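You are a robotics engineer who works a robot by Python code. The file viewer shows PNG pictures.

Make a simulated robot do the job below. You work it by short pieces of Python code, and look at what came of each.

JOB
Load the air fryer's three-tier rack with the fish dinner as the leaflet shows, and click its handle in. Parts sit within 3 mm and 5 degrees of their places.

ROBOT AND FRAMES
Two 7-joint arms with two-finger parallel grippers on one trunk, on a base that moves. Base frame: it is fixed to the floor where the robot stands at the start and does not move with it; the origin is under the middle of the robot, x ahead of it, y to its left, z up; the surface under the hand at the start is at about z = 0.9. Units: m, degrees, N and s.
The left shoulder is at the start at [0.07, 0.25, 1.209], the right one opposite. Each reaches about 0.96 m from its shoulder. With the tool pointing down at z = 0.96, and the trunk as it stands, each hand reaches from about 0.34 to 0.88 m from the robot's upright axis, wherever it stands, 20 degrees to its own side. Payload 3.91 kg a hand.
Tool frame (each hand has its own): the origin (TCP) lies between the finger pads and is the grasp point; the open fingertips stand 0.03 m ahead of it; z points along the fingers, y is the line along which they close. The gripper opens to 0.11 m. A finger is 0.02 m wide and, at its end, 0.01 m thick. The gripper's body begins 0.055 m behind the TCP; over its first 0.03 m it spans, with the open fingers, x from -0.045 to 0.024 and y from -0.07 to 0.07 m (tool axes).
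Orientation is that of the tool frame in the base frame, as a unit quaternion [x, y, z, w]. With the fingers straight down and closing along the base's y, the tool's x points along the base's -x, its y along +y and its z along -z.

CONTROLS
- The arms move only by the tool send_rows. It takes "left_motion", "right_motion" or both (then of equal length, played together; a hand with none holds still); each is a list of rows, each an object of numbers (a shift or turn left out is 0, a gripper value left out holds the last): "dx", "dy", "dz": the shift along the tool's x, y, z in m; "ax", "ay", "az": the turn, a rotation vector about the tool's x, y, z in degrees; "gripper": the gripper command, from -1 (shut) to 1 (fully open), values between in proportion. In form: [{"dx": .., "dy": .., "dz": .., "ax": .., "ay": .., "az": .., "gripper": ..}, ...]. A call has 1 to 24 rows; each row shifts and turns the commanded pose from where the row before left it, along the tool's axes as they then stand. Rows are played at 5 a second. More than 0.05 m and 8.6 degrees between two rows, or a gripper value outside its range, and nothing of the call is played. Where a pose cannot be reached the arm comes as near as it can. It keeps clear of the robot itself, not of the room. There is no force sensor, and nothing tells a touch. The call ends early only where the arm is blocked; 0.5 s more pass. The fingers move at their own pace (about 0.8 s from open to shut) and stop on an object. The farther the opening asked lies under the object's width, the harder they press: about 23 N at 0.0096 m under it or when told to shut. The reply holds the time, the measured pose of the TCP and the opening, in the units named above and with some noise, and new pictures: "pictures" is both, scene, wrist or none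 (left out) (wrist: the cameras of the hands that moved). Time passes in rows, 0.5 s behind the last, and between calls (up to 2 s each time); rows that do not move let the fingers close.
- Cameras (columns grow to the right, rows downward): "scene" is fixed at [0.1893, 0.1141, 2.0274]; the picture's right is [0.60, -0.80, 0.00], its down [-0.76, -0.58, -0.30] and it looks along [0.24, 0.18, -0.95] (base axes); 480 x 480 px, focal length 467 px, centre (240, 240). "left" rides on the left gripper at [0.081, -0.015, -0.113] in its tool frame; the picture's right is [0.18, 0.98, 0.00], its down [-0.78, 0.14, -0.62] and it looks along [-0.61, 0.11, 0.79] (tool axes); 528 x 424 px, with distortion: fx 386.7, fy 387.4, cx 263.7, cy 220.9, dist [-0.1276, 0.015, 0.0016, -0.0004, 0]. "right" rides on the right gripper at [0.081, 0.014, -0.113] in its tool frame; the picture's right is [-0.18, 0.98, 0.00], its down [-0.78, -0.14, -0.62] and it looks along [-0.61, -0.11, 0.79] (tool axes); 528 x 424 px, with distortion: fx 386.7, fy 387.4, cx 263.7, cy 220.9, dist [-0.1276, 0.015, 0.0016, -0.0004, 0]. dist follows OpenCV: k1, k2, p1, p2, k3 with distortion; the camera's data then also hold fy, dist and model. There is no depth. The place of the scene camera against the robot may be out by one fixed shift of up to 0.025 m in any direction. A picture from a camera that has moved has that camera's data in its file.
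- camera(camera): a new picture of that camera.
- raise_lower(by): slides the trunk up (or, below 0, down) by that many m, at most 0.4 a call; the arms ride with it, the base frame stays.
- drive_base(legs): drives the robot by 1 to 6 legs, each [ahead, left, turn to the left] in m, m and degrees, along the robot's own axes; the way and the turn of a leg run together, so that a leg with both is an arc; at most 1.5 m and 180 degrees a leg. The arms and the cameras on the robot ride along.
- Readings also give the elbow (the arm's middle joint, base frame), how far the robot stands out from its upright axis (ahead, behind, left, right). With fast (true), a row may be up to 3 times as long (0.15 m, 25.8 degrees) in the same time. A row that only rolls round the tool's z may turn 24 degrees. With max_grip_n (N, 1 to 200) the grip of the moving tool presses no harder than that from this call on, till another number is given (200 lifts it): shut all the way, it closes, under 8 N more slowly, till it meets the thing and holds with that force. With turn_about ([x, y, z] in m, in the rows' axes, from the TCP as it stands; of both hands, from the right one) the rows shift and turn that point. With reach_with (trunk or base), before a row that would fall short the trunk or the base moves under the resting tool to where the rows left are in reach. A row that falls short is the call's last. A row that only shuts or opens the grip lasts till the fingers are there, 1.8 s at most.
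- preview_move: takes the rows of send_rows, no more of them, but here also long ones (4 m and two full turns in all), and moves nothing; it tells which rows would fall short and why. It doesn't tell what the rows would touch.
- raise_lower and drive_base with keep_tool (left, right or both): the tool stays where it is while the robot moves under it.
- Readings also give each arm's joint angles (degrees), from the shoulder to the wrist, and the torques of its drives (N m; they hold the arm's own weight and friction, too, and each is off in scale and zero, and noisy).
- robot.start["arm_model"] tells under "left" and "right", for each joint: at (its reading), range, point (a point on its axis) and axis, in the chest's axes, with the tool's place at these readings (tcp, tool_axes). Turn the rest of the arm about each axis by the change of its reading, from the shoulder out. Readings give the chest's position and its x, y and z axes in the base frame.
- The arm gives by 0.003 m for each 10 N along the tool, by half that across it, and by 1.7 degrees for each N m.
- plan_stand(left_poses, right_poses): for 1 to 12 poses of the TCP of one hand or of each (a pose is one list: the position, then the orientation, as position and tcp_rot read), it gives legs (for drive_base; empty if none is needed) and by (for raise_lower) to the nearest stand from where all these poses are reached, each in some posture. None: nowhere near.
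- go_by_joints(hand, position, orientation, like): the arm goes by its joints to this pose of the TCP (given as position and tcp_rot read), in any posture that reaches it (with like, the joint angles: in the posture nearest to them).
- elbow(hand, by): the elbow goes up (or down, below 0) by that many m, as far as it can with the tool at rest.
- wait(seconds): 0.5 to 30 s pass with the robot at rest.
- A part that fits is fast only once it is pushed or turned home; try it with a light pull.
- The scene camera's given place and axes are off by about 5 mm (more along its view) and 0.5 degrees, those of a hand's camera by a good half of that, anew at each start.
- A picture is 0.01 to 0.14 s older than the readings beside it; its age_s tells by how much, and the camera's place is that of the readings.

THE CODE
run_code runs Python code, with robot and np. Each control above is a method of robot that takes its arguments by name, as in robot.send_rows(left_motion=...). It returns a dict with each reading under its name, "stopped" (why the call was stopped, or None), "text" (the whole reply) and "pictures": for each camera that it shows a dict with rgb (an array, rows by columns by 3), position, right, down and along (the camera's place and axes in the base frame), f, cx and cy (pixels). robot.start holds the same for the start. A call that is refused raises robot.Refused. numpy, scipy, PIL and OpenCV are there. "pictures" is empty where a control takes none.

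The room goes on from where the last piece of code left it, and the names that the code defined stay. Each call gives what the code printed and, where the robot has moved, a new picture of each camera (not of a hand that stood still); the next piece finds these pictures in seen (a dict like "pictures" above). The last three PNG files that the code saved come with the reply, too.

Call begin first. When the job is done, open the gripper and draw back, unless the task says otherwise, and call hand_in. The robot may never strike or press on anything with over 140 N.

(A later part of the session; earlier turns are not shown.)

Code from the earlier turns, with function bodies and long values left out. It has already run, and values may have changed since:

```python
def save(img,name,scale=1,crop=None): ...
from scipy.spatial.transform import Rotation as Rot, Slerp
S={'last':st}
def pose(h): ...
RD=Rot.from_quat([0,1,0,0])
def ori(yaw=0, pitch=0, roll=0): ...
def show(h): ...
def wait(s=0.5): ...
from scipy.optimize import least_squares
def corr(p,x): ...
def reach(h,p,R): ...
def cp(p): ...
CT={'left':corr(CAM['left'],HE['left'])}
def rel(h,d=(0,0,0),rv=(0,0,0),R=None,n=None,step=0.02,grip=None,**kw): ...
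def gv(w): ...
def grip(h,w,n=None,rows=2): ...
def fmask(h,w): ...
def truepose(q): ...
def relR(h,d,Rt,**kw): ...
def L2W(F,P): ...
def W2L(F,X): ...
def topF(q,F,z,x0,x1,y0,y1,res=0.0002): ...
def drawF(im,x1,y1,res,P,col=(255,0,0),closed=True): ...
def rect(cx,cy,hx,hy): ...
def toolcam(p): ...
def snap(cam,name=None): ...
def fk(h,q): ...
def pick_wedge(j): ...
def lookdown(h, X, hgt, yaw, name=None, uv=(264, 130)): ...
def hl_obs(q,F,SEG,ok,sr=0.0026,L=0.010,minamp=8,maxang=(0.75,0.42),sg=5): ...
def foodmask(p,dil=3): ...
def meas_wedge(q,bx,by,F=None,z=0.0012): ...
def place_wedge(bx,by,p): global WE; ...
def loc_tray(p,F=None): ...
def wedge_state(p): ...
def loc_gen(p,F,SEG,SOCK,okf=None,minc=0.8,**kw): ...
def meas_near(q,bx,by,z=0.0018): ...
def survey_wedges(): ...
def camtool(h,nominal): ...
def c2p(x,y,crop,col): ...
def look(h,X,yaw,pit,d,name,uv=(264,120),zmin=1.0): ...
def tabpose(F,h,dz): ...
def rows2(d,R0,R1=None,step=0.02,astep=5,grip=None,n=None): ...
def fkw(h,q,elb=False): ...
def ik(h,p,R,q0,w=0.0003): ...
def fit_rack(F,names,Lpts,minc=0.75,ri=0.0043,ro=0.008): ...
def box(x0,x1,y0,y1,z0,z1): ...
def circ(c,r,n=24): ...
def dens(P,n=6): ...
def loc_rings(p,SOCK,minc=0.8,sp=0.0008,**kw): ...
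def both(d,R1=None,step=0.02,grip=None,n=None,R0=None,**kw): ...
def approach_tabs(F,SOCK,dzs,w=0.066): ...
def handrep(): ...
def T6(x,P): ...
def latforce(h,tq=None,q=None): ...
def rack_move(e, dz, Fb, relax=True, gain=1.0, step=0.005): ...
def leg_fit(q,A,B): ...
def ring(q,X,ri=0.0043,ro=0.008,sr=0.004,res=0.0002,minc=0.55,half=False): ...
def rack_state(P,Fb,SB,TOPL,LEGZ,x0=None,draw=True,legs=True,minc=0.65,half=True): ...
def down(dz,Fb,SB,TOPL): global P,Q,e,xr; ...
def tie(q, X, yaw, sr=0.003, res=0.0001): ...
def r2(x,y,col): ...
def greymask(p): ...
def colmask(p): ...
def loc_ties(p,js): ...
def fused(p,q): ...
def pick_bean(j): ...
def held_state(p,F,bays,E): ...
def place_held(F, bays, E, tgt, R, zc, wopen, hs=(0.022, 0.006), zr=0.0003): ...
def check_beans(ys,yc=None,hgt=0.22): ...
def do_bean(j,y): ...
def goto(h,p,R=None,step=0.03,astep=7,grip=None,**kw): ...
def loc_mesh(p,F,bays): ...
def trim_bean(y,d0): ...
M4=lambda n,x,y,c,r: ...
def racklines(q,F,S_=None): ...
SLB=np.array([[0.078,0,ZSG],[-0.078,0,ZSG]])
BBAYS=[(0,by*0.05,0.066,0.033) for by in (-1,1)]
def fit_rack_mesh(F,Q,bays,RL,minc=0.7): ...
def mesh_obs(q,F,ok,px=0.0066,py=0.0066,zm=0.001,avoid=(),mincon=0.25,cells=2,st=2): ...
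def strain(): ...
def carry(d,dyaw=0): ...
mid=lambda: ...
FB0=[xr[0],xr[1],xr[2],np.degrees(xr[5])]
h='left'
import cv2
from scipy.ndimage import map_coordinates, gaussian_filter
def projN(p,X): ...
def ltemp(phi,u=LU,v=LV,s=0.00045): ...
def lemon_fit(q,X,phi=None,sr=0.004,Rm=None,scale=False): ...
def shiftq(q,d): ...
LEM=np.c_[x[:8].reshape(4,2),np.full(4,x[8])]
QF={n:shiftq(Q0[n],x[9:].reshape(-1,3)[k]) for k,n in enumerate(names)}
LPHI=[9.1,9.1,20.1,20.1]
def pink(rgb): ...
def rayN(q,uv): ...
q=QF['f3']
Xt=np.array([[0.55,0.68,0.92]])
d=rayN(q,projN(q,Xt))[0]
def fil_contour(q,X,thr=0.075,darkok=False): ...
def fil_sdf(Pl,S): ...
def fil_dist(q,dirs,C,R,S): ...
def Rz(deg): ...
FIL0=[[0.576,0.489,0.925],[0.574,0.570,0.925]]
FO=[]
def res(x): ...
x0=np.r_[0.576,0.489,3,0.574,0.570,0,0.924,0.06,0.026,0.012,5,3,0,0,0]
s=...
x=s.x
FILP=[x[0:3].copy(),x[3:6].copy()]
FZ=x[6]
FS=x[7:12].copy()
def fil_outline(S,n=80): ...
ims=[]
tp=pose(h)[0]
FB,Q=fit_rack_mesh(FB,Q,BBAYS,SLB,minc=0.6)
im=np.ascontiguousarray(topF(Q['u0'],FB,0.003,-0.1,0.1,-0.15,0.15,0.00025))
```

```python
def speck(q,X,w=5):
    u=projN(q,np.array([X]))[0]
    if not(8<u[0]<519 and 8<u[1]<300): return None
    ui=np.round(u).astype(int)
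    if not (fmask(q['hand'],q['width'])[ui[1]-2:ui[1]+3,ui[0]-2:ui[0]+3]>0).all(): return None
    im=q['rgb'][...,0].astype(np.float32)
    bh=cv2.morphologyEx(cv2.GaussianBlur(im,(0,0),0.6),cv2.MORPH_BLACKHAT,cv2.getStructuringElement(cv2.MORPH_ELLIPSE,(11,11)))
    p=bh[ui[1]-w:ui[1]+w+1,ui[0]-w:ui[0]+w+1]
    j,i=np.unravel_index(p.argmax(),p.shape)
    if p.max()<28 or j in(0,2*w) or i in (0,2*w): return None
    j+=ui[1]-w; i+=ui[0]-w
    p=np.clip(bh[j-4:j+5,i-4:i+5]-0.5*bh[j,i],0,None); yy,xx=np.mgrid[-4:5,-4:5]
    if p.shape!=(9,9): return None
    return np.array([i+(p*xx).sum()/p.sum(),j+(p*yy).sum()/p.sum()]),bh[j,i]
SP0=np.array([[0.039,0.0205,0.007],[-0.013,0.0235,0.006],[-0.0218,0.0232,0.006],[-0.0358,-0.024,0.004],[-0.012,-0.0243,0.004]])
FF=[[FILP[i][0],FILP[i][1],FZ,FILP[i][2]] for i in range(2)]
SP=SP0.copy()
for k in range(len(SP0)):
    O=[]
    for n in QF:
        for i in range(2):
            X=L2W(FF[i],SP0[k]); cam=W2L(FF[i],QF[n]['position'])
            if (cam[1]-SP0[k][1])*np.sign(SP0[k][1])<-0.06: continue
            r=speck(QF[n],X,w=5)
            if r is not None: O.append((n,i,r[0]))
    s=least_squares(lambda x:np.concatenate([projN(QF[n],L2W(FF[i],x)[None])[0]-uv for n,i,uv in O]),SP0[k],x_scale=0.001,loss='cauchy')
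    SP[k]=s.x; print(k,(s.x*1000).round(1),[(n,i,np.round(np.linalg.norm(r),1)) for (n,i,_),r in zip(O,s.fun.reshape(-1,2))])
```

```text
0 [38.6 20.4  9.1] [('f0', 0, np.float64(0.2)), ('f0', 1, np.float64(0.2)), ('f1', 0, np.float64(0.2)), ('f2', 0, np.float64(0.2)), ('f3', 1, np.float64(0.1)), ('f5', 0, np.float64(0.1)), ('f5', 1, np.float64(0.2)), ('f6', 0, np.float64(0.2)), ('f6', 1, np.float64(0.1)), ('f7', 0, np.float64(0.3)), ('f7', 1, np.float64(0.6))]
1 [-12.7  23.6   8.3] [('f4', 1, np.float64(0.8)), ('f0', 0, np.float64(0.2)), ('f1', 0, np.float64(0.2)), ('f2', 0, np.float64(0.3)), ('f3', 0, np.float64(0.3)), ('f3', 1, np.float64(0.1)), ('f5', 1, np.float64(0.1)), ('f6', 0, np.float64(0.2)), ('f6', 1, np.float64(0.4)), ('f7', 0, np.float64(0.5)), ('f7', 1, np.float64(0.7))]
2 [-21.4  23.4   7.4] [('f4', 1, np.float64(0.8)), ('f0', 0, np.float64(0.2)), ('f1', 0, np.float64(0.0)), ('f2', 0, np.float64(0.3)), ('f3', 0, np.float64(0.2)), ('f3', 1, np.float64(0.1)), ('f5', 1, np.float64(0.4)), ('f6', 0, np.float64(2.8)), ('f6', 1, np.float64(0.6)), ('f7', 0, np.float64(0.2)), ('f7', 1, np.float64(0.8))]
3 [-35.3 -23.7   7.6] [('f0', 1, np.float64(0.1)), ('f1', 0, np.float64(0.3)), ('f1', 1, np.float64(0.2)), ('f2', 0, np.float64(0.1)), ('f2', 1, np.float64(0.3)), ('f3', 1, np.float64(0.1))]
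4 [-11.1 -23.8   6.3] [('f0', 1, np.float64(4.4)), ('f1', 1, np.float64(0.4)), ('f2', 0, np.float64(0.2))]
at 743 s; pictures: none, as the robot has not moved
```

```python
SPK=SP[:4]
def loc_fil(p,Ff,sil=True):
    q0=cp(p); O=[]
    for X in L2W(Ff,SPK):
        r=speck(q0,X,w=6)
        if r is not None: O.append((X,r[0]))
    c=fil_contour(q0,[Ff[0]-0.03,Ff[1],Ff[2]+0.01])[::3]
    fm=cv2.erode(fmask(p['hand'],p['width']),np.ones((5,5),np.uint8)); ci=np.round(c).astype(int); c=c[fm[ci[:,1],ci[:,0]]>0]
    C=np.array(Ff[:3]); R=Rz(Ff[3])
    def rs(x):
        q=corr(q0,x); out=[(projN(q,X[None])[0]-uv)/0.4 for X,uv in O]
        if sil: out.append(fil_dist(q,rayN(q,c),C,R,FS)/0.002)
        return np.r_[np.concatenate(out),x[:3]/0.0008,x[3:]/0.001]
    s=least_squares(rs,np.zeros(6),x_scale=0.001,loss='soft_l1')
    q=corr(q0,s.x); q['info']=f'specks {len(O)} res {np.round(s.fun[:2*len(O)]*0.4,1)} sil {len(c)} shift {(s.x[:3]*1000).round(1)}'
    return q
def approach_fil(i):
    Ff=FF[i]; R=ori(Ff[3],0); zg=0.9403+0.006; c_=np.array([Ff[0],Ff[1],zg])
    tp=pose('left')[0]
    t=np.array([c_[0],c_[1],1.10]); assert reach('left',t,R)
    goto('left',t,R,grip=gv(0.069))
    goto('left',[c_[0],c_[1],1.01],R)
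    for z in (0.982,0.967,None):
        p=snap('left'); q=loc_fil(p,Ff); tp,tR=truepose(q); print(q['info'],'| at',((tp-c_)*1000).round(1),((p['tcp'][0]-c_)*1000).round(1),p['tq'])
        if z is None: break
        assert np.abs(tp-c_)[:2].max()<0.006
        relR('left',np.array([c_[0],c_[1],z])-tp,R,step=0.01); wait()
    return p,q
p,q=approach_fil(0); show('left')
```

```text
specks 3 res [-0.   0.2  0.1  0.2 -0.2 -0.1] sil 150 shift [ 2.3  0.3 -1.8] | at [ 1.7  2.4 62. ] [ 3.1  1.  61.1] [15.46, -0.73, 10.04, 0.19, -0.07, -0.09, 0.03]
specks 4 res [-0.1 -0.  -0.2  0.3  0.2  0.  -0.1 -0.2] sil 192 shift [ 0.4  0.9 -0. ] | at [-1.4 -1.3 37.1] [-1.8 -2.7 37. ] [16.17, 0.38, 9.83, 0.45, -0.05, -0.14, 0.01]
specks 4 res [-0.1 -0.9 -0.2 -0.9  0.1 -1.2  0.1 -1.2] sil 275 shift [ 0.7  0.9 -1.3] | at [-0.   0.4 21.2] [ 1.  -1.1 20.3] [16.1, 0.67, 9.96, 0.64, -0.07, -0.18, 0.05]
left p [0.5791 0.4882 0.9666] yaw,pitch,roll [ 5.04 -0.1   0.23] w 0.0696 q [84.8, 69.2, -91.3, 92.9, 87.5, -84.0, 28.8]
at 752 s; pictures: scene, left
```

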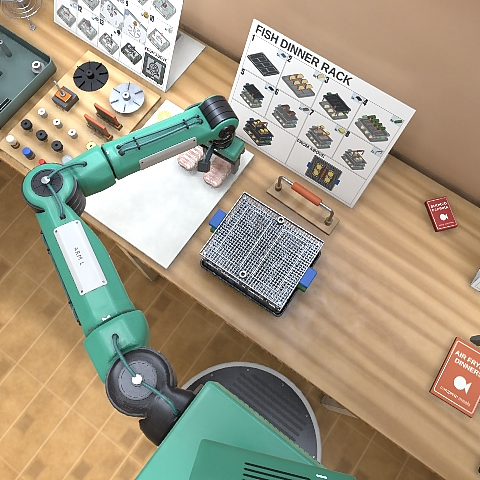

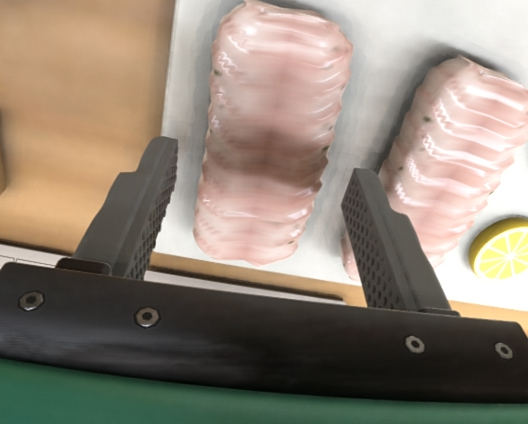

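```python
def inhand_fil(p,E0,R0,w=7):
    # pose of the fillet in the tool frame from its specks
    q=toolcam(p); q['hand']=p['hand']; q['width']=p['width']; O=[]
    for Xl in SPK:
        X=E0+R0.apply(Xl); u=projN(q,X[None])[0]
        r=speck2(q,X,w)
        if r is not None: O.append((Xl,r[0]))
    def rs(x):
        R=Rot.from_rotvec(x[3:])*R0
        return np.r_[np.concatenate([(projN(q,(E0+x[:3]+R.apply(Xl))[None])[0]-uv)/0.3 for Xl,uv in O]),x[:2]/0.003,x[2]/0.0007,x[3]/0.02,x[4]/0.01,x[5]/0.05]
    s=least_squares(rs,np.zeros(6),x_scale=0.001)
    E=E0+s.x[:3]; R=Rot.from_rotvec(s.x[3:])*R0
    print('inhand',len(O),np.round(s.fun[:2*len(O)]*0.3,1),'E',(E*1000).round(1),'rot',np.degrees((R*RD).as_rotvec()).round(2),[np.round(uv,1).tolist() for _,uv in O])
    return E,R
def speck2(q,X,w=5):
    u=projN(q,np.array([X]))[0]
    if not(12<u[0]<515 and 12<u[1]<300): return None
    ui=np.round(u).astype(int)
    if not (fmask(q['hand'],q['width']+0.003)[ui[1]-2:ui[1]+3,ui[0]-2:ui[0]+3]>0).all(): return None
    im=q['rgb'][...,0].astype(np.float32)
    bh=cv2.morphologyEx(cv2.GaussianBlur(im,(0,0),0.6),cv2.MORPH_BLACKHAT,cv2.getStructuringElement(cv2.MORPH_ELLIPSE,(11,11)))
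    p=bh[ui[1]-w:ui[1]+w+1,ui[0]-w:ui[0]+w+1]
    j,i=np.unravel_index(p.argmax(),p.shape)
    if p.max()<25 or j in(0,2*w) or i in (0,2*w): return None
    j+=ui[1]-w; i+=ui[0]-w
    p=np.clip(bh[j-4:j+5,i-4:i+5]-0.5*bh[j,i],0,None); yy,xx=np.mgrid[-4:5,-4:5]
    return np.array([i+(p*xx).sum()/p.sum(),j+(p*yy).sum()/p.sum()]),bh[j,i]
def close_fil(i,q):
    Ff=FF[i]; zg=0.9403+0.006; c_=np.array([Ff[0],Ff[1],zg])
    tp,tR=truepose(q); rel('left',c_-tp,step=0.007); wait()
    p=snap('left'); q=loc_fil(p,Ff); tp,tR=truepose(q); print(q['info'],'| at',((tp-c_)*1000).round(1),((p['tcp'][0]-c_)*1000).round(1),p['tq'])
    if np.abs(tp-c_).max()>0.0012:
        rel('left',c_-tp); wait()
        p=snap('left'); q=loc_fil(p,Ff); tp,tR=truepose(q); print(q['info'],'| at',((tp-c_)*1000).round(1),((p['tcp'][0]-c_)*1000).round(1),p['tq'])
    E0=tR.inv().apply(np.array(Ff[:3])-tp); R0=tR.inv()*Rot.from_euler('z',Ff[3],degrees=True)
    print('before',(E0*1000).round(1),np.degrees((R0*RD).as_rotvec()).round(2))
    w=grip('left',0,6,3); wait(); pc=snap('left'); print('closed',w,pc['width'])
    E,R=inhand_fil(pc,E0,R0)
    return pc,E,R
pc,FE,FR=close_fil(0,q)
save(pc['rgb'][:300][::-1,::-1],'m.png',scale=2.5)
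```

```text
specks 4 res [ 0.   0.2  0.5 -0.2 -0.7  0.  -0.  -0.2] sil 166 shift [ 0.7 -0.5 -0.2] | at [-0.2 -0.7 -0.5] [ 1.1 -2.5 -0.5] [16.42, 1.01, 9.99, 0.44, -0.06, -0.17, 0.04]
before [-0.3  0.6 21.6] [ 0.25 -0.03  0.03]
closed 0.0554 0.0554
inhand 2 [ 0. -0.  0.  0.] E [-0.4 -0.3 21.6] rot [ 0.2  -0.04  0.21] [[293.0, 273.9], [210.5, 91.9]]
at 756 s; pictures: scene, left, m.png
```

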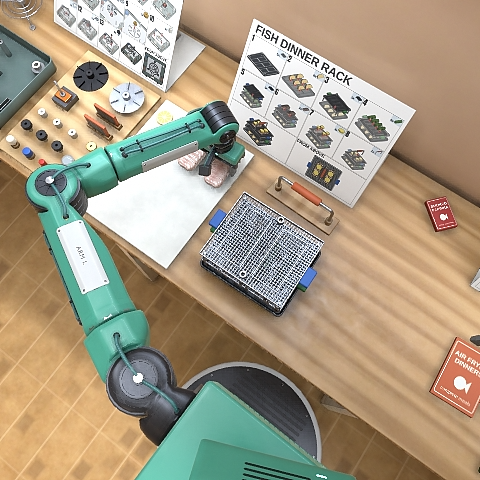

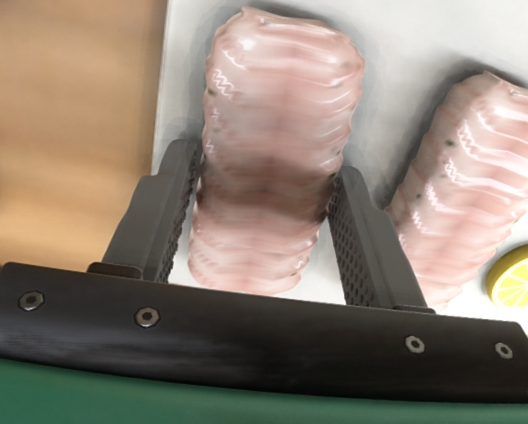

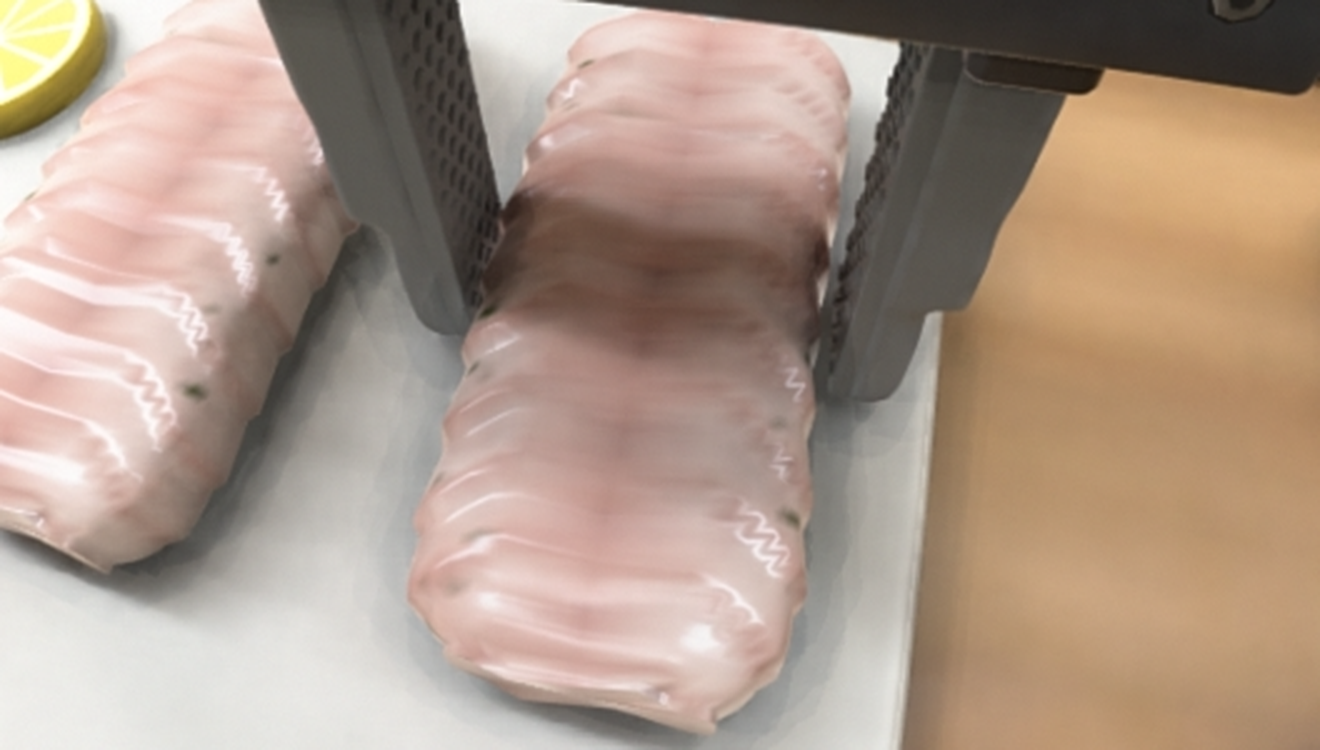

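```python
rel('left',(0,0,0.02),n=6); wait(); p=snap('left'); print(p['width'],p['tq'])
FE1,FR1=inhand_fil(p,FE,FR)
wait(1.0); p=snap('left'); FE1,FR1=inhand_fil(p,FE,FR)
```

```text
0.0554 [16.54, 0.49, 10.26, 0.65, -0.08, -0.13, 0.06]
inhand 2 [-0. -0.  0.  0.] E [-0.4 -0.3 21.6] rot [ 0.16 -0.06  0.23] [[293.0, 273.9], [210.5, 91.8]]
inhand 2 [-0. -0.  0.  0.] E [-0.4 -0.4 21.6] rot [ 0.15 -0.06  0.22] [[293.0, 273.9], [210.5, 91.8]]
at 759 s; pictures: scene, left
```

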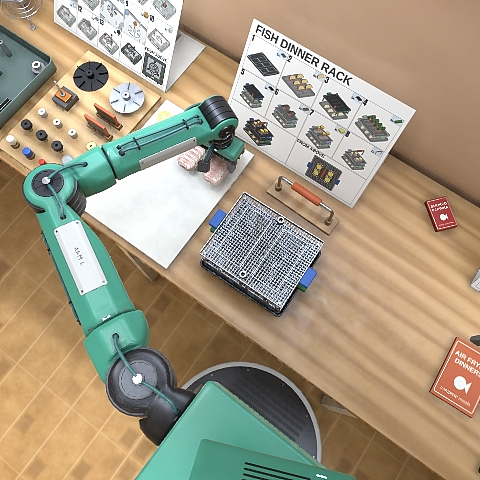

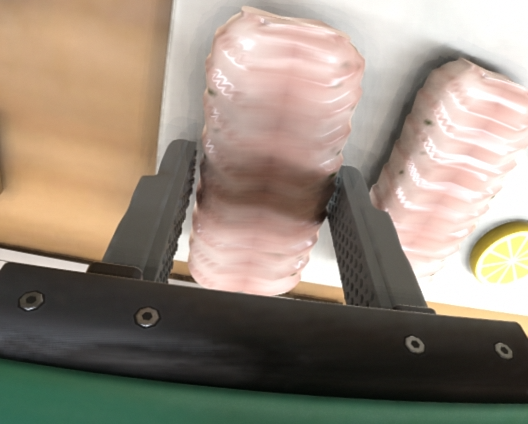

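```python
EXTRA=[None]
_colmask0=colmask
def colmask(p):
    m=_colmask0(p)
    return m if EXTRA[0] is None else (m|EXTRA[0])
def heldmask(E,R,hx,hy,hz):
    P=np.array([[x,y,z] for x in(-hx,hx) for y in (-hy,hy) for z in (-hz,hz)])
    m=np.zeros((424,528),np.uint8); cv2.fillConvexPoly(m,cv2.convexHull(projN(CT['left'],E+R.apply(P)).astype(np.int32)),1); return m>0
EXTRA[0]=heldmask(FE1,FR1,0.061,0.028,0.012)
RF=ori(FB[3]+0.2,0)
p,q,X=place_held(FB,BBAYS,FE1,[0,-0.05,0.0143],RF,1.09,0.066,hs=(0.022,0.007))
FE2,FR2=inhand_fil(p,FE1,FR1)
```

```text
mesh 102 med 0.30 shift [ 2.6 -0.7 -1.3] pt [ -0.7 -47.1  67.3] yaw 0.17 dz read 0.0 w 0.0554 tq [16.23, -1.21, 8.54, -0.68, -0.1, -0.12, 0.05]
mesh 82 med 0.27 shift [ 0.7 -0.9 -0.1] pt [ -1.9 -51.3  35.1] yaw -0.24 dz read 0.4 w 0.0554 tq [16.6, -0.75, 8.75, -0.4, -0.04, -0.12, 0.07]
mesh 81 med 0.22 shift [-0.3 -0.7 -0.2] pt [  1.3 -50.8  20.9] yaw -0.24 dz read 0.3 w 0.0554 tq [16.75, -0.83, 8.71, 0.02, -0.02, -0.13, 0.04]
mesh 76 med 0.25 shift [-0.4 -0.2  0.9] pt [  0.3 -50.4  16.6] yaw -0.2 dz read 1.2 w 0.0554 tq [16.37, -0.67, 8.76, 0.09, -0.06, -0.17, 0.06]
mesh 71 med 0.24 shift [ 1.   0.4 -0. ] pt [ -0.6 -49.   14.9] yaw -0.2 dz read 1.5 w 0.0554 tq [16.0, -0.97, 8.65, 0.04, -0.06, -0.12, 0.05]
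inhand 1 [ 0. -0.] E [-0.4 -0.4 21.6] rot [ 0.15 -0.06  0.24] [[292.9, 273.9]]
at 771 s; pictures: scene, left
```

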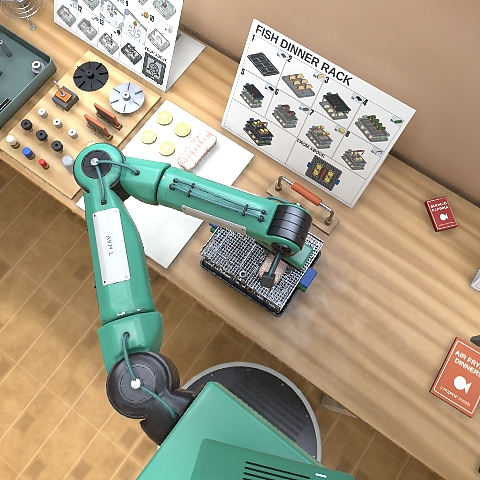

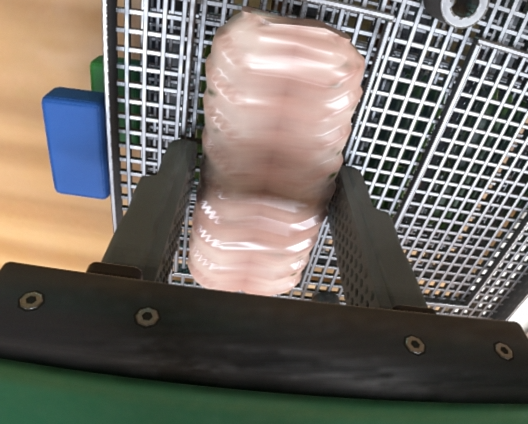

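```python
rel('left',(0.0004,-0.0007,0)); wait(); p=snap('left'); q,X=held_state(p,FB,BBAYS,FE1)
rel('left',(0,0,-0.001)); wait(); p=snap('left'); q,X=held_state(p,FB,BBAYS,FE1)
FE2,FR2=inhand_fil(p,FE1,FR1)
```

```text
mesh 70 med 0.22 shift [ 1.   0.3 -0. ] pt [ -0.3 -49.4  14.9] yaw -0.21 dz read 1.5 w 0.0554 tq [16.11, -0.98, 8.52, 0.05, -0.08, -0.08, 0.08]
mesh 70 med 0.22 shift [ 1.   0.3 -0. ] pt [ -0.3 -49.4  14.9] yaw -0.21 dz read 1.5 w 0.0554 tq [16.15, -0.78, 8.44, 0.02, -0.1, -0.09, 0.03]
inhand 2 [-0.1 -0.2  0.   0.1] E [ 1.4 -1.8 20.4] rot [-1.69 -0.88 -1.21] [[292.8, 273.9], [202.9, 86.6]]
at 773 s; pictures: scene
```

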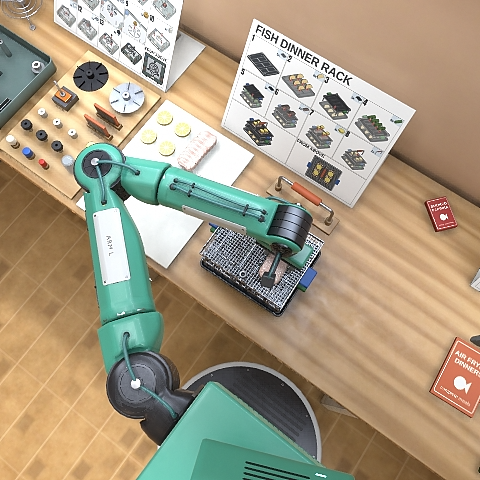

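```python
rel('left',(0,0,-0.001)); wait(); p=snap('left'); q,X=held_state(p,FB,BBAYS,FE1)
FE2,FR2=inhand_fil(p,FE1,FR1,w=3)
save(np.hstack([p['rgb'][:300][::-1,::-1],pc['rgb'][:300][::-1,::-1]]),'m.png',scale=1.5)
```

```text
mesh 69 med 0.21 shift [ 0.  -0.4  0.4] pt [ -0.2 -49.6  14.6] yaw -0.2 dz read 0.5 w 0.0554 tq [15.61, -1.06, 7.93, 0.06, -0.11, 0.05, 0.07]
inhand 2 [-0. -0.  0.  0.] E [-0.3 -0.5 21.5] rot [ 0.12 -0.07  0.08] [[292.8, 273.8], [209.6, 91.7]]
at 774 s; pictures: scene, m.png
```

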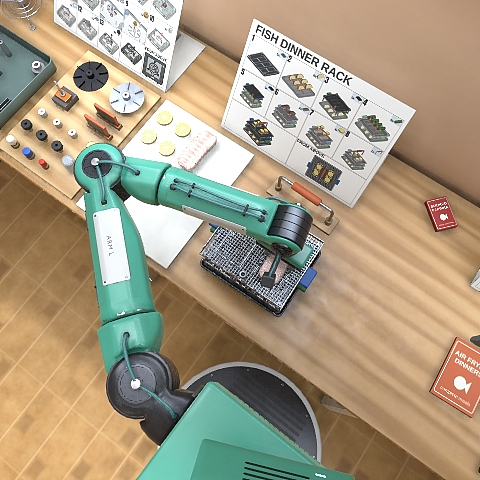

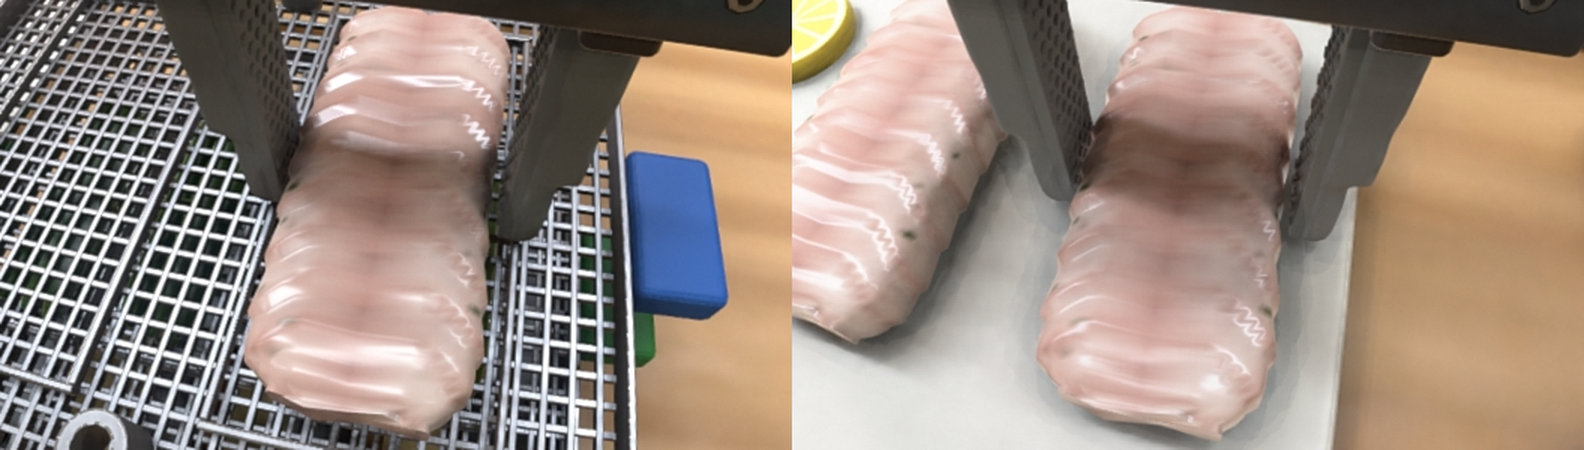

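```python
rel('left',(0,0,0.001)); rel('left',(0,0,0.0003),grip=gv(0.067),n=4); print(S['last']['left_gripper_width'])
rel('left',(0,0,0.04),n=5); wait()
EXTRA[0]=None
p=snap('left','fz0'); q=loc_mesh(p,FB,BBAYS); print(q['info'])
def meas_fil(q,y0,x0=0,z0=0.0143):
    O=[]
    for Xl in SPK:
        r=speck2(q,L2W(FB,Xl+[x0,y0,z0]),w=4)
        if r is not None: O.append((Xl,r[0]))
    if len(O)<2: print('few specks'); return None
    s=least_squares(lambda x:np.r_[np.concatenate([(projN(q,L2W(FB,Rz(x[3])@Xl+x[:3])[None])[0]-uv)/0.3 for Xl,uv in O]),(x[2]-z0)/0.0005],[x0,y0,z0,0],x_scale=[.001,.001,.001,1],loss='soft_l1')
    print('fillet',len(O),(s.x[:3]*1000).round(1),round(s.x[3],2),np.round(s.fun[:-1]*0.3,1)); return s.x
meas_fil(q,-0.05)
goto('left',L2W(FB,[0,-0.05,0.10]))
p,q=approach_fil(1); show('left')
```

```text
0.0669
mesh 104 med 0.25 shift [ 0.  -1.5 -0.1]
fillet 3 [  0.6 -49.6  14.2] -0.76 [-0.   0.   0.1  0.2 -0.1 -0.2]
specks 4 res [ 0.2  0.  -0.1  0.2  0.1 -0.1 -0.1  0. ] sil 160 shift [ 1.4  0.8 -0.5] | at [ 0.8  0.2 63.7] [ 1.3 -1.1 63. ] [15.67, 1.19, 9.79, 0.67, -0.13, -0.22, 0.08]
specks 4 res [ 0.1  0.  -0.3  0.3  0.1 -0.3 -0.3 -0. ] sil 159 shift [ 0.7 -1.2 -0.4] | at [-1.5  0.5 37.5] [ 0.2  0.2 37.5] [15.37, 2.09, 9.72, 0.47, -0.07, -0.15, 0.03]
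specks 4 res [-0.1  0.2 -0.1  0.  -0.1 -0.2 -0.3  0. ] sil 147 shift [ 0.3  0.3 -0.3] | at [ 0.7 -0.3 20.6] [ 1.7 -1.4 20.5] [15.68, 2.28, 9.9, 0.64, -0.06, -0.17, 0.07]
left p [0.5773 0.5694 0.9668] yaw,pitch,roll [-0.12 -0.23 -0.46] w 0.069 q [78.6, 72.3, -82.9, 84.2, 87.3, -85.8, 11.6]
at 787 s; pictures: scene, left
```

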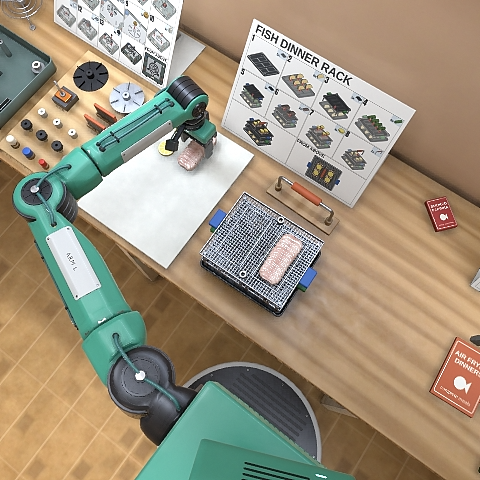

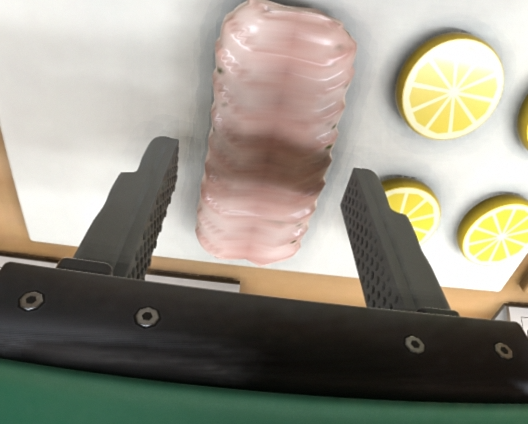

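```python
pc,FE,FR=close_fil(1,q)
assert 0.053<pc['width']<0.058
rel('left',(0,0,0.02),n=6); wait(); p=snap('left'); print(p['width'],p['tq'])
FE1,FR1=inhand_fil(p,FE,FR,w=4)
```

```text
specks 4 res [ 0.   0.2  0.4 -0.4 -0.3  0.  -0.5  0.1] sil 118 shift [ 0.2 -0.1 -0.4] | at [0.1 0.9 1.3] [ 0.7 -0.2  0.6] [15.72, 2.82, 9.8, 0.78, -0.05, -0.15, 0.06]
specks 4 res [ 0.1  0.1  0.  -0.1 -0.1 -0.  -0.3  0. ] sil 130 shift [ 1.5  0.8 -0.1] | at [-0.7  0.4 -0.8] [-0.5  0.1 -2.1] [15.28, 2.75, 9.74, 0.46, -0.06, -0.16, 0.03]
before [-0.8 -0.2 21.3] [-0.33 -0.14 -0.11]
closed 0.0553 0.0551
inhand 2 [ 0.   0.1 -0.  -0. ] E [-0.5 -0.4 21.7] rot [0.23 0.11 0.26] [[292.7, 273.7], [210.5, 92.3]]
0.0548 [15.58, 2.23, 10.17, 0.62, -0.07, -0.13, 0.05]
inhand 2 [-0.  0.  0.  0.] E [-0.4 -0.4 21.7] rot [0.23 0.11 0.24] [[292.8, 273.6], [210.4, 92.1]]
at 793 s; pictures: scene, left
```

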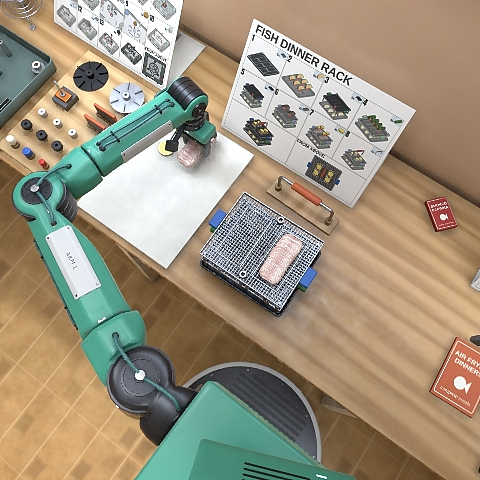

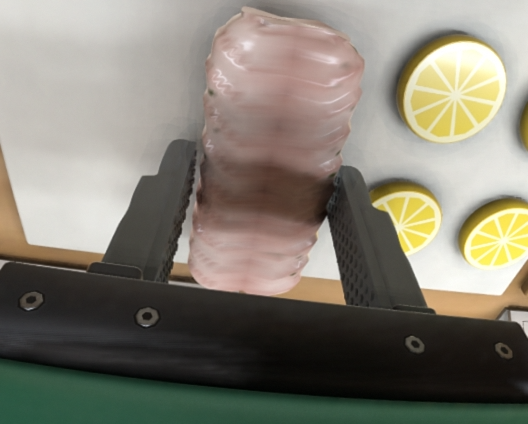

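```python
EXTRA[0]=heldmask(FE1,FR1,0.061,0.028,0.012)
RF=ori(FB[3]+0.4,0)
p,q,X=place_held(FB,BBAYS,FE1,[0,0.05,0.0143],RF,1.09,0.066,hs=(0.022,0.007))
FE2,FR2=inhand_fil(p,FE1,FR1,w=3)
rel('left',(0,0,-0.001)); wait(); p=snap('left'); q,X=held_state(p,FB,BBAYS,FE1)
```

```text
mesh 16 med 0.19 shift [-0.5 -1.8 -0.5] pt [-3.5 50.9 66.9] yaw 0.52 dz read -0.0 w 0.0548 tq [13.35, -0.4, 8.58, -0.15, -0.04, -0.14, 0.01]
mesh 11 med 0.22 shift [-0.3 -0.4  0.2] pt [ 2.9 49.8 35.9] yaw 0.46 dz read 1.1 w 0.0548 tq [13.32, 0.73, 8.68, 0.17, -0.02, -0.11, 0.05]
mesh 19 med 0.28 shift [-0.5 -1.2 -0.2] pt [ 0.6 49.1 21.4] yaw 0.41 dz read 0.2 w 0.0548 tq [13.76, 0.66, 8.62, 0.24, -0.05, -0.13, 0.05]
mesh 19 med 0.31 shift [-1.8 -0.5 -0.8] pt [-0.1 50.7 16.8] yaw 0.42 dz read 1.8 w 0.0548 tq [13.26, 0.79, 8.69, 0.35, -0.04, -0.12, 0.06]
mesh 18 med 0.30 shift [ 0.  -1.4  0.3] pt [-0.1 49.1 17.5] yaw 0.38 dz read 1.1 w 0.0548 tq [13.2, 1.01, 8.67, 0.24, -0.09, -0.11, 0.02]
mesh 20 med 0.30 shift [-0.2  0.5 -0.3] pt [ 0.4 50.6 17.3] yaw 0.4 dz read 0.3 w 0.0548 tq [13.16, 0.67, 8.74, 0.35, -0.07, -0.17, 0.05]
mesh 19 med 0.28 shift [-0.3 -1.3 -0.1] pt [ 0.7 50.5 15.7] yaw 0.45 dz read 1.2 w 0.0548 tq [13.47, 0.98, 8.74, 0.37, -0.04, -0.11, 0.04]
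mesh 17 med 0.32 shift [ 0.8 -0.9 -0.4] pt [-0.1 50.7 14.5] yaw 0.39 dz read 0.3 w 0.0548 tq [11.87, 1.53, 7.33, 0.45, -0.05, -0.29, 0.04]
inhand 2 [ 0.  0. -0. -0.] E [-0.7 -0.5 21.9] rot [0.66 0.31 0.26] [[292.5, 273.2], [210.3, 93.1]]
mesh 17 med 0.33 shift [ 0.8 -0.9 -0.5] pt [-0.2 50.7 14.5] yaw 0.39 dz read 0.3 w 0.0552 tq [11.06, 1.32, 6.24, 0.4, 0.01, -0.39, 0.04]
at 810 s; pictures: scene, left
```

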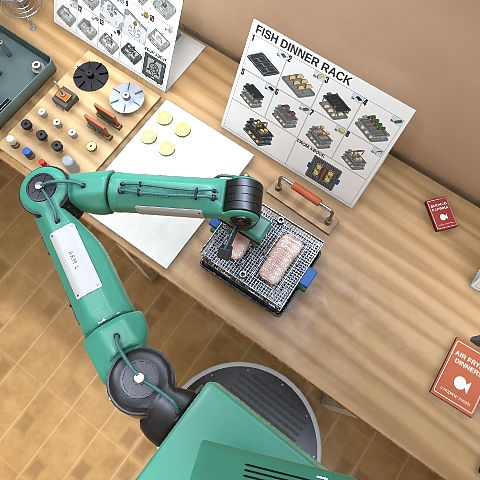

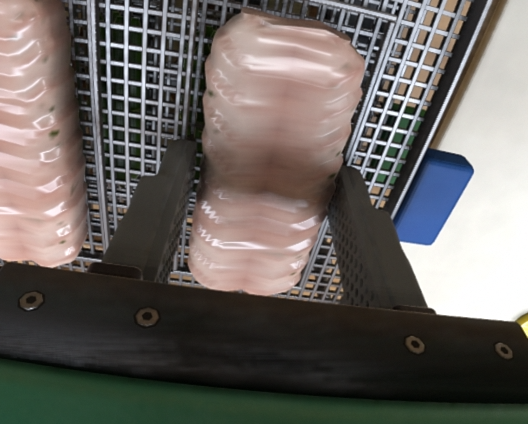

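```python
rel('left',(0,0,0.002)); rel('left',(0,0,0.0005),grip=gv(0.067),n=4); print(S['last']['left_gripper_width'])
rel('left',(0,0,0.04),n=5); wait()
EXTRA[0]=None
p=snap('left','fz1'); q=loc_mesh(p,FB,BBAYS); print(q['info']); meas_fil(q,0.05)
goto('left',L2W(FB,[0,0.05,0.10]))
ims=[]
for n,y in [('fz2',0.05),('fz3',-0.05)]:
    p=lookdown('left',L2W(FB,[0,y,0.014]),0.24,3,n); q=loc_mesh(p,FB,BBAYS); print(q['info']); meas_fil(q,y)
    im=np.ascontiguousarray(topF(q,FB,0.0143,-0.095,0.095,y-0.06,y+0.06,0.00025))
    drawF(im,0.095,y+0.06,0.00025,fil_outline(FS)+[0,y]); ims.append(im)
save(np.hstack(ims),'m.png')
```

```text
0.0672
mesh 25 med 0.25 shift [-0.7 -0.9 -0.7]
fillet 3 [-0.1 52.1 14.4] -0.72 [-0.  -0.1  0.2 -0.  -0.1  0.1]
mesh 62 med 0.28 shift [ 1.2  1.4 -1.2]
fillet 4 [ 0.7 51.2 14.2] 1.42 [ 0.8  0.3 -0.7  0.8 -2.7 -0.7  4.  -0.3]
mesh 81 med 0.33 shift [ 0.4  0.3 -0.2]
fillet 2 [  0.3 -49.9  14.4] 0.06 [ 0.  -0.1 -0.   0.1]
at 818 s; pictures: scene, left, m.png
```

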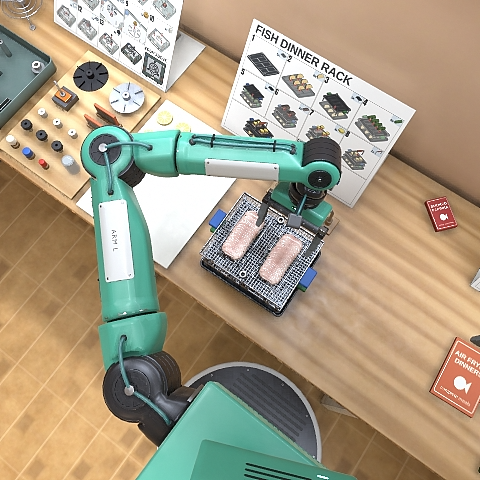

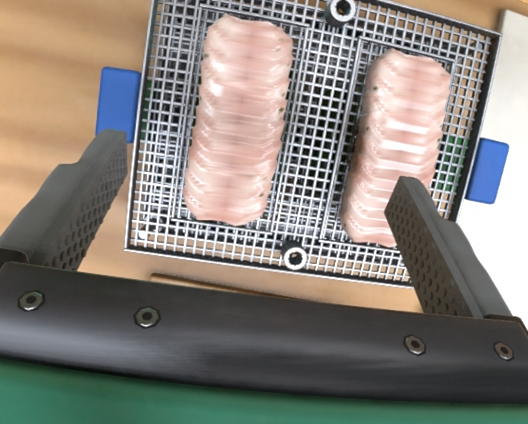

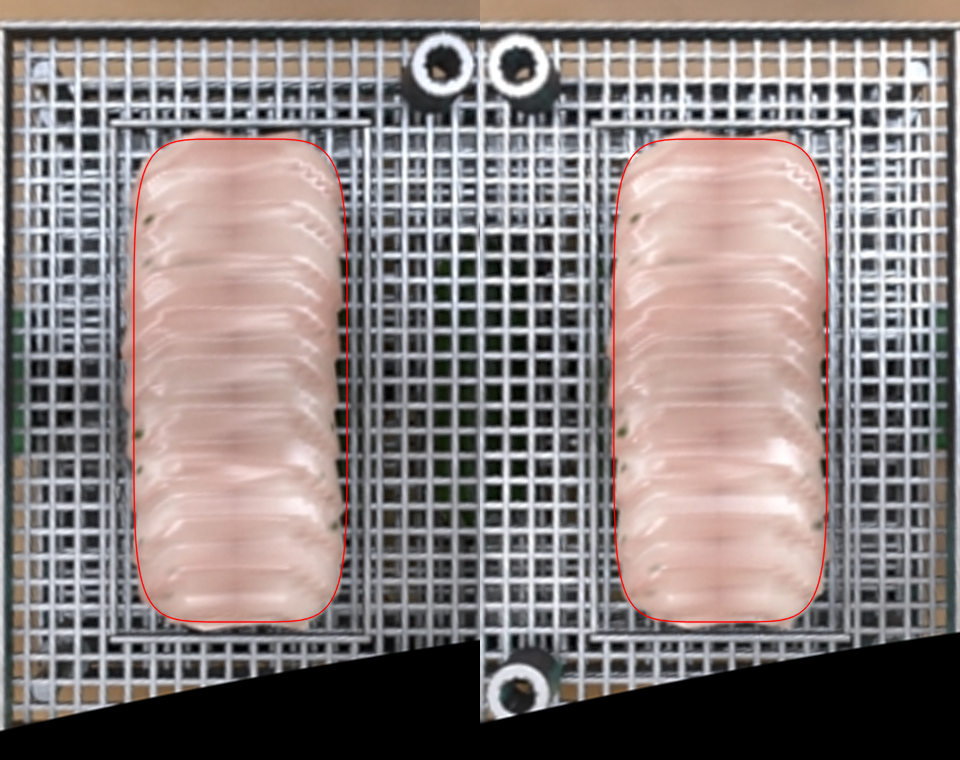

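```python
RF=ori(FB[3]+0.2,0)
tp=pose('left')[0]; goto('left',L2W(FB,[0,0.05,0.11]),RF,grip=gv(0.069))
Ez=np.array([0,0,0.0216])
for z in (0.045,0.028,0.0148,0.0148):
    p=snap('left'); q,X=held_state(p,FB,BBAYS,Ez); meas_fil(q,0.0517)
    d=L2W(FB,[0,0.05,z])-X
    if np.abs(d).max()>0.0006: rel('left',d,step=0.01); wait()
p=snap('left'); q,X=held_state(p,FB,BBAYS,Ez); meas_fil(q,0.0517)
```

```text
mesh 43 med 0.24 shift [-0.7  0.2 -0.5] pt [-0.6 51.9 87.8] yaw -0.14 dz read -0.3 w 0.08 tq [13.23, -3.0, 8.33, -0.98, 0.01, -0.2, 0.06]
fillet 2 [-1.1 50.  16.2] 1.2 [-0.1 -0.5  0.1  0.2]
mesh 21 med 0.24 shift [-0.2 -0.4 -0. ] pt [ 1.3 49.4 45.3] yaw -0.14 dz read -0.1 w 0.0711 tq [13.45, -2.24, 8.33, -0.08, -0.03, -0.13, 0.06]
fillet 2 [-0.1 51.1 14.7] 0.34 [-0.  -0.1  0.   0.1]
mesh 16 med 0.14 shift [-0.1 -0.4 -0.8] pt [ 0.6 51.6 27.8] yaw -0.19 dz read 1.4 w 0.071 tq [12.92, -2.16, 8.3, -0.2, -0.04, -0.15, 0.06]
fillet 3 [-0.2 51.1 14.6] 0.37 [ 0.3 -0.  -5.6  0.2  0.1 -0.2]
mesh 17 med 0.36 shift [ 0.3 -0.6  0.4] pt [-1.7 49.6 13.2] yaw -0.23 dz read 1.2 w 0.069 tq [13.01, -1.22, 8.39, 0.06, -0.06, -0.14, 0.04]
fillet 3 [ 0.1 51.  14. ] 0.35 [ 0.  -0.1  0.1  0.4 -0.1 -0.1]
mesh 19 med 0.26 shift [ 0.2 -0.5 -0.5] pt [ 0.9 49.1 16.1] yaw -0.16 dz read 1.3 w 0.069 tq [12.54, -1.83, 8.39, 0.11, -0.05, -0.12, 0.05]
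fillet 3 [ 0.  51.  14.2] 0.42 [-0.1 -0.1  0.2  0.1 -0.1  0. ]
at 827 s; pictures: scene, left
```

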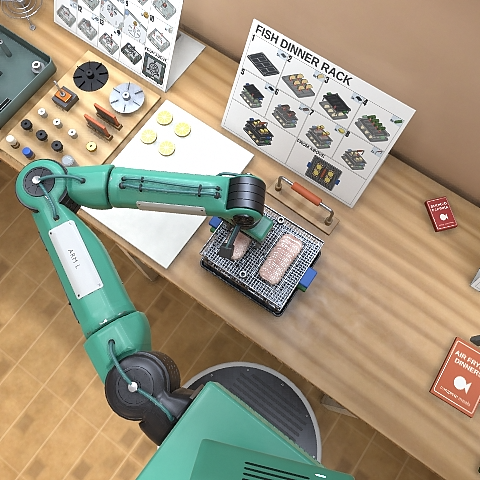

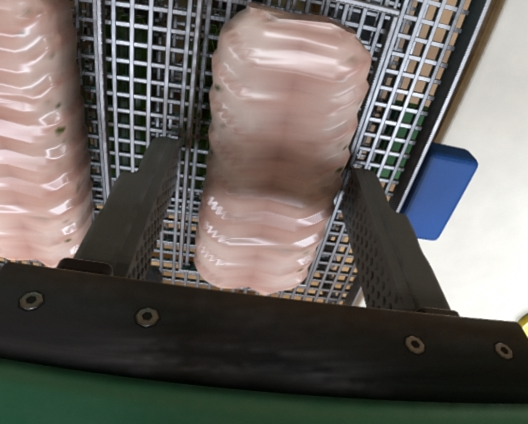

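```python
rel('left',(0,0.0006,0)); wait(); p=snap('left'); q,X=held_state(p,FB,BBAYS,Ez)
w=grip('left',0,5,3); wait(); p=snap('left'); q,X=held_state(p,FB,BBAYS,Ez); meas_fil(q,0.0497)
grip('left',0.067,None,4); p=snap('left'); q,X=held_state(p,FB,BBAYS,Ez); meas_fil(q,0.0497)
rel('left',(0,0,0.04),n=5); wait(); p=snap('left'); q,X=held_state(p,FB,BBAYS,Ez); meas_fil(q,0.0497)
```

```text
mesh 18 med 0.24 shift [ 0.4 -1.3  0.1] pt [ 0.6 49.9 16.1] yaw -0.14 dz read 1.2 w 0.069 tq [13.04, -1.49, 8.22, 0.08, -0.06, -0.12, 0.06]
mesh 18 med 0.32 shift [ 0.  -1.3 -0.1] pt [ 0.4 49.7 16.4] yaw -0.16 dz read 1.2 w 0.0555 tq [12.16, -1.79, 7.57, 0.07, -0.14, -0.07, 0.05]
fillet 2 [-0.  49.3 14.2] -0.2 [ 0.  0. -0. -0.]
mesh 16 med 0.27 shift [-0.2  0.7  1.3] pt [ 0.1 50.4 16.5] yaw -0.12 dz read 0.6 w 0.067 tq [12.8, -1.63, 8.38, -0.12, -0.06, -0.12, 0.05]
fillet 3 [-0.2 49.6 14.2] -0.0 [ 0.1 -0.1 -0.   0.2 -0.  -0.1]
mesh 22 med 0.17 shift [ 1.  -0.2 -0.8] pt [ 0.5 50.4 56.9] yaw -0.24 dz read -0.1 w 0.067 tq [12.69, -3.05, 8.19, -0.51, -0.06, -0.11, 0.07]
fillet 4 [-0.9 49.2 16.1] -0.04 [-0.1  0.1 -0.2 -0.1 -0.  -0.5  0.5  0.3]
at 833 s; pictures: scene, left
```

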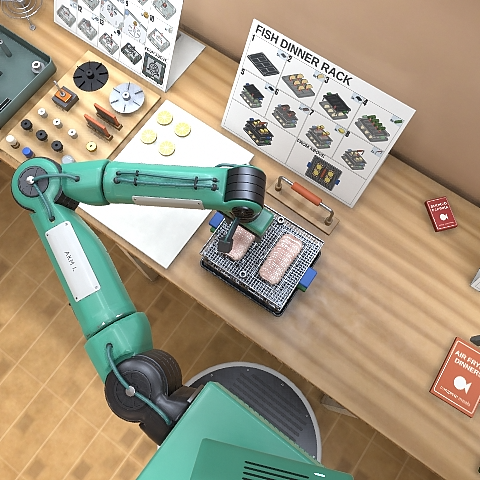

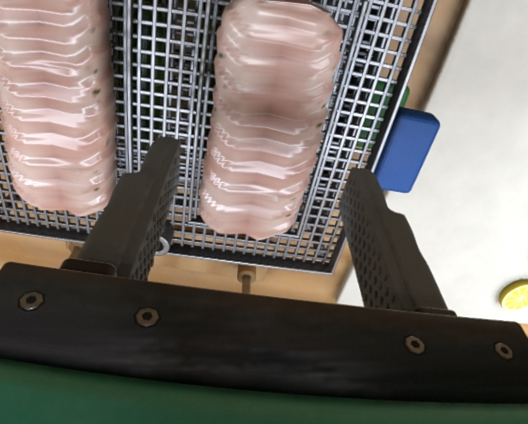

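```python
LLEFT=[0,1,2,3]
def loc_lem(p):
    q0=cp(p); O=[]
    for i in LLEFT:
        uv=projN(q0,LEM[i][None])[0]
        if not(15<uv[0]<513 and 10<uv[1]<270): continue
        r=lemon_fit(q0,LEM[i],phi=LPHI[i],sr=0.003,scale=True)
        if r['c']>0.65 and r['fr']>0.45:
            O.append((LEM[i],r['uv']))
            if r['fr']>0.9:
                for a in range(4):
                    v=0.012*np.array([np.cos(a*np.pi/2),np.sin(a*np.pi/2),0])
                    O.append((LEM[i]+v,projN(q0,(r['X']+Rz((r['phi']-LPHI[i]+18)%36-18)@v*r['k']/LK)[None])[0]))
    if not O: q=dict(q0); q['info']='none'; return q
    s=least_squares(lambda x:np.r_[np.concatenate([(projN(corr(q0,x),X[None])[0]-uv)/0.4 for X,uv in O]),x[:3]/0.0008,x[3:]/0.001],np.zeros(6),x_scale=0.001,loss='soft_l1')
    q=corr(q0,s.x); q['info']=f'n {len(O)} res {np.abs(s.fun[:-6]).max()*0.4:.2f} shift {(s.x[:3]*1000).round(1)}'; return q
ks=[lemon_fit(QF[n],LEM[i],phi=LPHI[i],sr=0,scale=True)['k'] for n,i in [('f4',0),('f4',1),('f4',2),('f4',3),('f3',2),('f3',3),('f6',1),('f6',3),('f5',3)]]
print(np.round(ks,4)); LK=float(np.median(ks))
ZL=0.9403+0.002
def approach_lem(i,wopen=0.051):
    R=ori(LPHI[i]-18,0); c_=np.array([LEM[i][0],LEM[i][1],ZL])
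    tp=pose('left')[0]
    if tp[2]<1.08: goto('left',[tp[0],tp[1],1.09])
    t=np.array([c_[0],c_[1],1.09]); assert reach('left',t,R)
    goto('left',t,R,grip=gv(wopen))
    goto('left',[c_[0],c_[1],0.99],R)
    for z in (0.967,0.954,0.954,None):
        p=snap('left'); q=loc_lem(p); tp,tR=truepose(q); print(q['info'],'| at',((tp-c_)*1000).round(1),((p['tcp'][0]-c_)*1000).round(1),p['tq'],p['width'])
        if z is None: break
        assert np.abs(tp-c_)[:2].max()<0.006
        d=np.array([c_[0],c_[1],z])-tp
        if np.abs(d).max()<0.0009: break
        if d[2]<-0.005: relR('left',d,R,step=0.008)
        else: rel('left',d*0.8)
        wait()
    return p,q
p,q=approach_lem(1); show('left')
```

```text
[1.0189 1.0208 1.0245 1.0249 1.0249 1.0262 1.0267 1.0265 1.0225]
n 10 res 0.09 shift [-0.7 -1.2 -1.5] | at [-0.6  1.1 50.3] [ 1.4 -0.4 50.7] [16.81, -0.02, 8.96, 0.29, -0.07, -0.13, 0.07] 0.0515
n 10 res 0.10 shift [-0.8 -1.5 -0.9] | at [-0.7 -0.4 25.8] [ 1.  -1.8 25.6] [16.09, -0.39, 8.96, 0.15, -0.1, -0.15, 0.07] 0.0515
n 6 res 0.19 shift [-0.3 -0.5 -0.8] | at [ 0.5  0.1 10.5] [ 1.4 -0.2 10.7] [16.74, 0.29, 8.86, 0.14, -0.08, -0.15, 0.05] 0.0515
n 6 res 0.19 shift [-0.2 -0.5 -0.9] | at [ 0.5  0.  10.6] [ 1.4 -0.3 10.8] [16.55, 0.24, 8.88, 0.11, -0.08, -0.13, 0.03] 0.0515
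left p [0.6043 0.6443 0.9531] yaw,pitch,roll [-8.49  0.25 -0.21] w 0.0515 q [86.8, 68.7, -95.6, 67.5, 92.4, -81.1, -9.8]
at 845 s; pictures: scene, left
```

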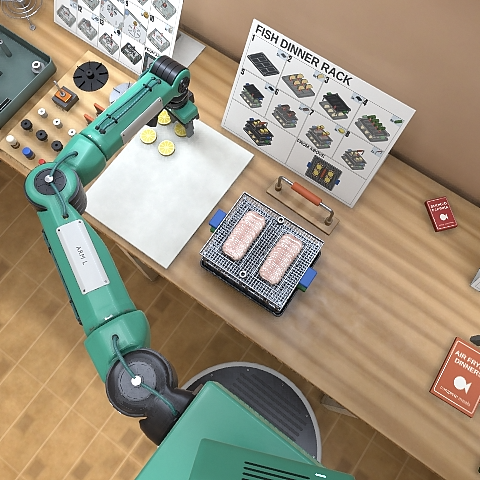

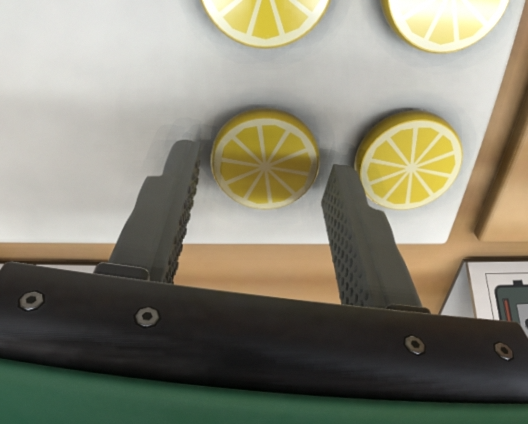

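```python
RDM=RD.as_matrix()
def inhand_lem(p,E0):
    q=toolcam(p); r=lemon_fit(q,E0,phi=18,sr=0.002,Rm=RDM.T,scale=True)
    cam=np.array(CT['left']['position']); Es=cam+(r['X']-cam)*LK/r['k']
    print('inhand',(r['X']*1000).round(1),'by scale',(Es*1000).round(1),'phi',round(r['phi'],1),'c',round(r['c'],2),round(r['fr'],2),p['width'])
    return r
def close_lem(i,q):
    c_=np.array([LEM[i][0],LEM[i][1],ZL])
    for dz in (0.004,0,0):
        tp,tR=truepose(q); d=c_+[0,0,dz]-tp
        if dz==0 and np.abs(d).max()<0.001: break
        rel('left',d*[0.7,0.7,1],step=0.004); wait()
        p=snap('left'); q=loc_lem(p); tp,tR=truepose(q); print(q['info'],'| at',((tp-c_)*1000).round(1),((p['tcp'][0]-c_)*1000).round(1),p['tq'])
        assert np.abs(tp-c_)[:2].max()<0.0025
    tp,tR=truepose(q); E0=tR.inv().apply(LEM[i]-tp); print('before',(E0*1000).round(1))
    w=grip('left',0,5,3); wait(); pc=snap('left'); print('closed',w,pc['width'],pc['tq'])
    E0[1]=0; r=inhand_lem(pc,E0)
    return pc,r
pc,r=close_lem(1,q)
```

```text
n 10 res 0.17 shift [ 1.1 -0.4 -0.8] | at [-0.5  0.9  4.7] [1.8 0.2 3.6] [16.78, 0.61, 9.02, -0.09, -0.06, -0.14, 0.04]
n 6 res 0.18 shift [ 0.  -1.  -1.4] | at [-0.9  1.1 -0.5] [0.3 0.7 0. ] [16.52, 0.67, 8.97, 0.1, -0.09, -0.14, 0.03]
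n 6 res 0.15 shift [ 0.7  0.4 -1.7] | at [-0.2 -0.6 -0.1] [-0.  -0.3  0. ] [16.51, 0.52, 8.87, 0.04, -0.07, -0.15, 0.05]
before [ 0.   0.7 21.8]
closed 0.0435 0.0435 [15.89, 0.48, 8.43, -0.04, -0.09, -0.16, 0.04]
inhand [ 0.1 -0.3 21.8] by scale [-0.9 -0.1 23.5] phi 17.0 c 0.94 0.67 0.0435
at 851 s; pictures: scene, left
```

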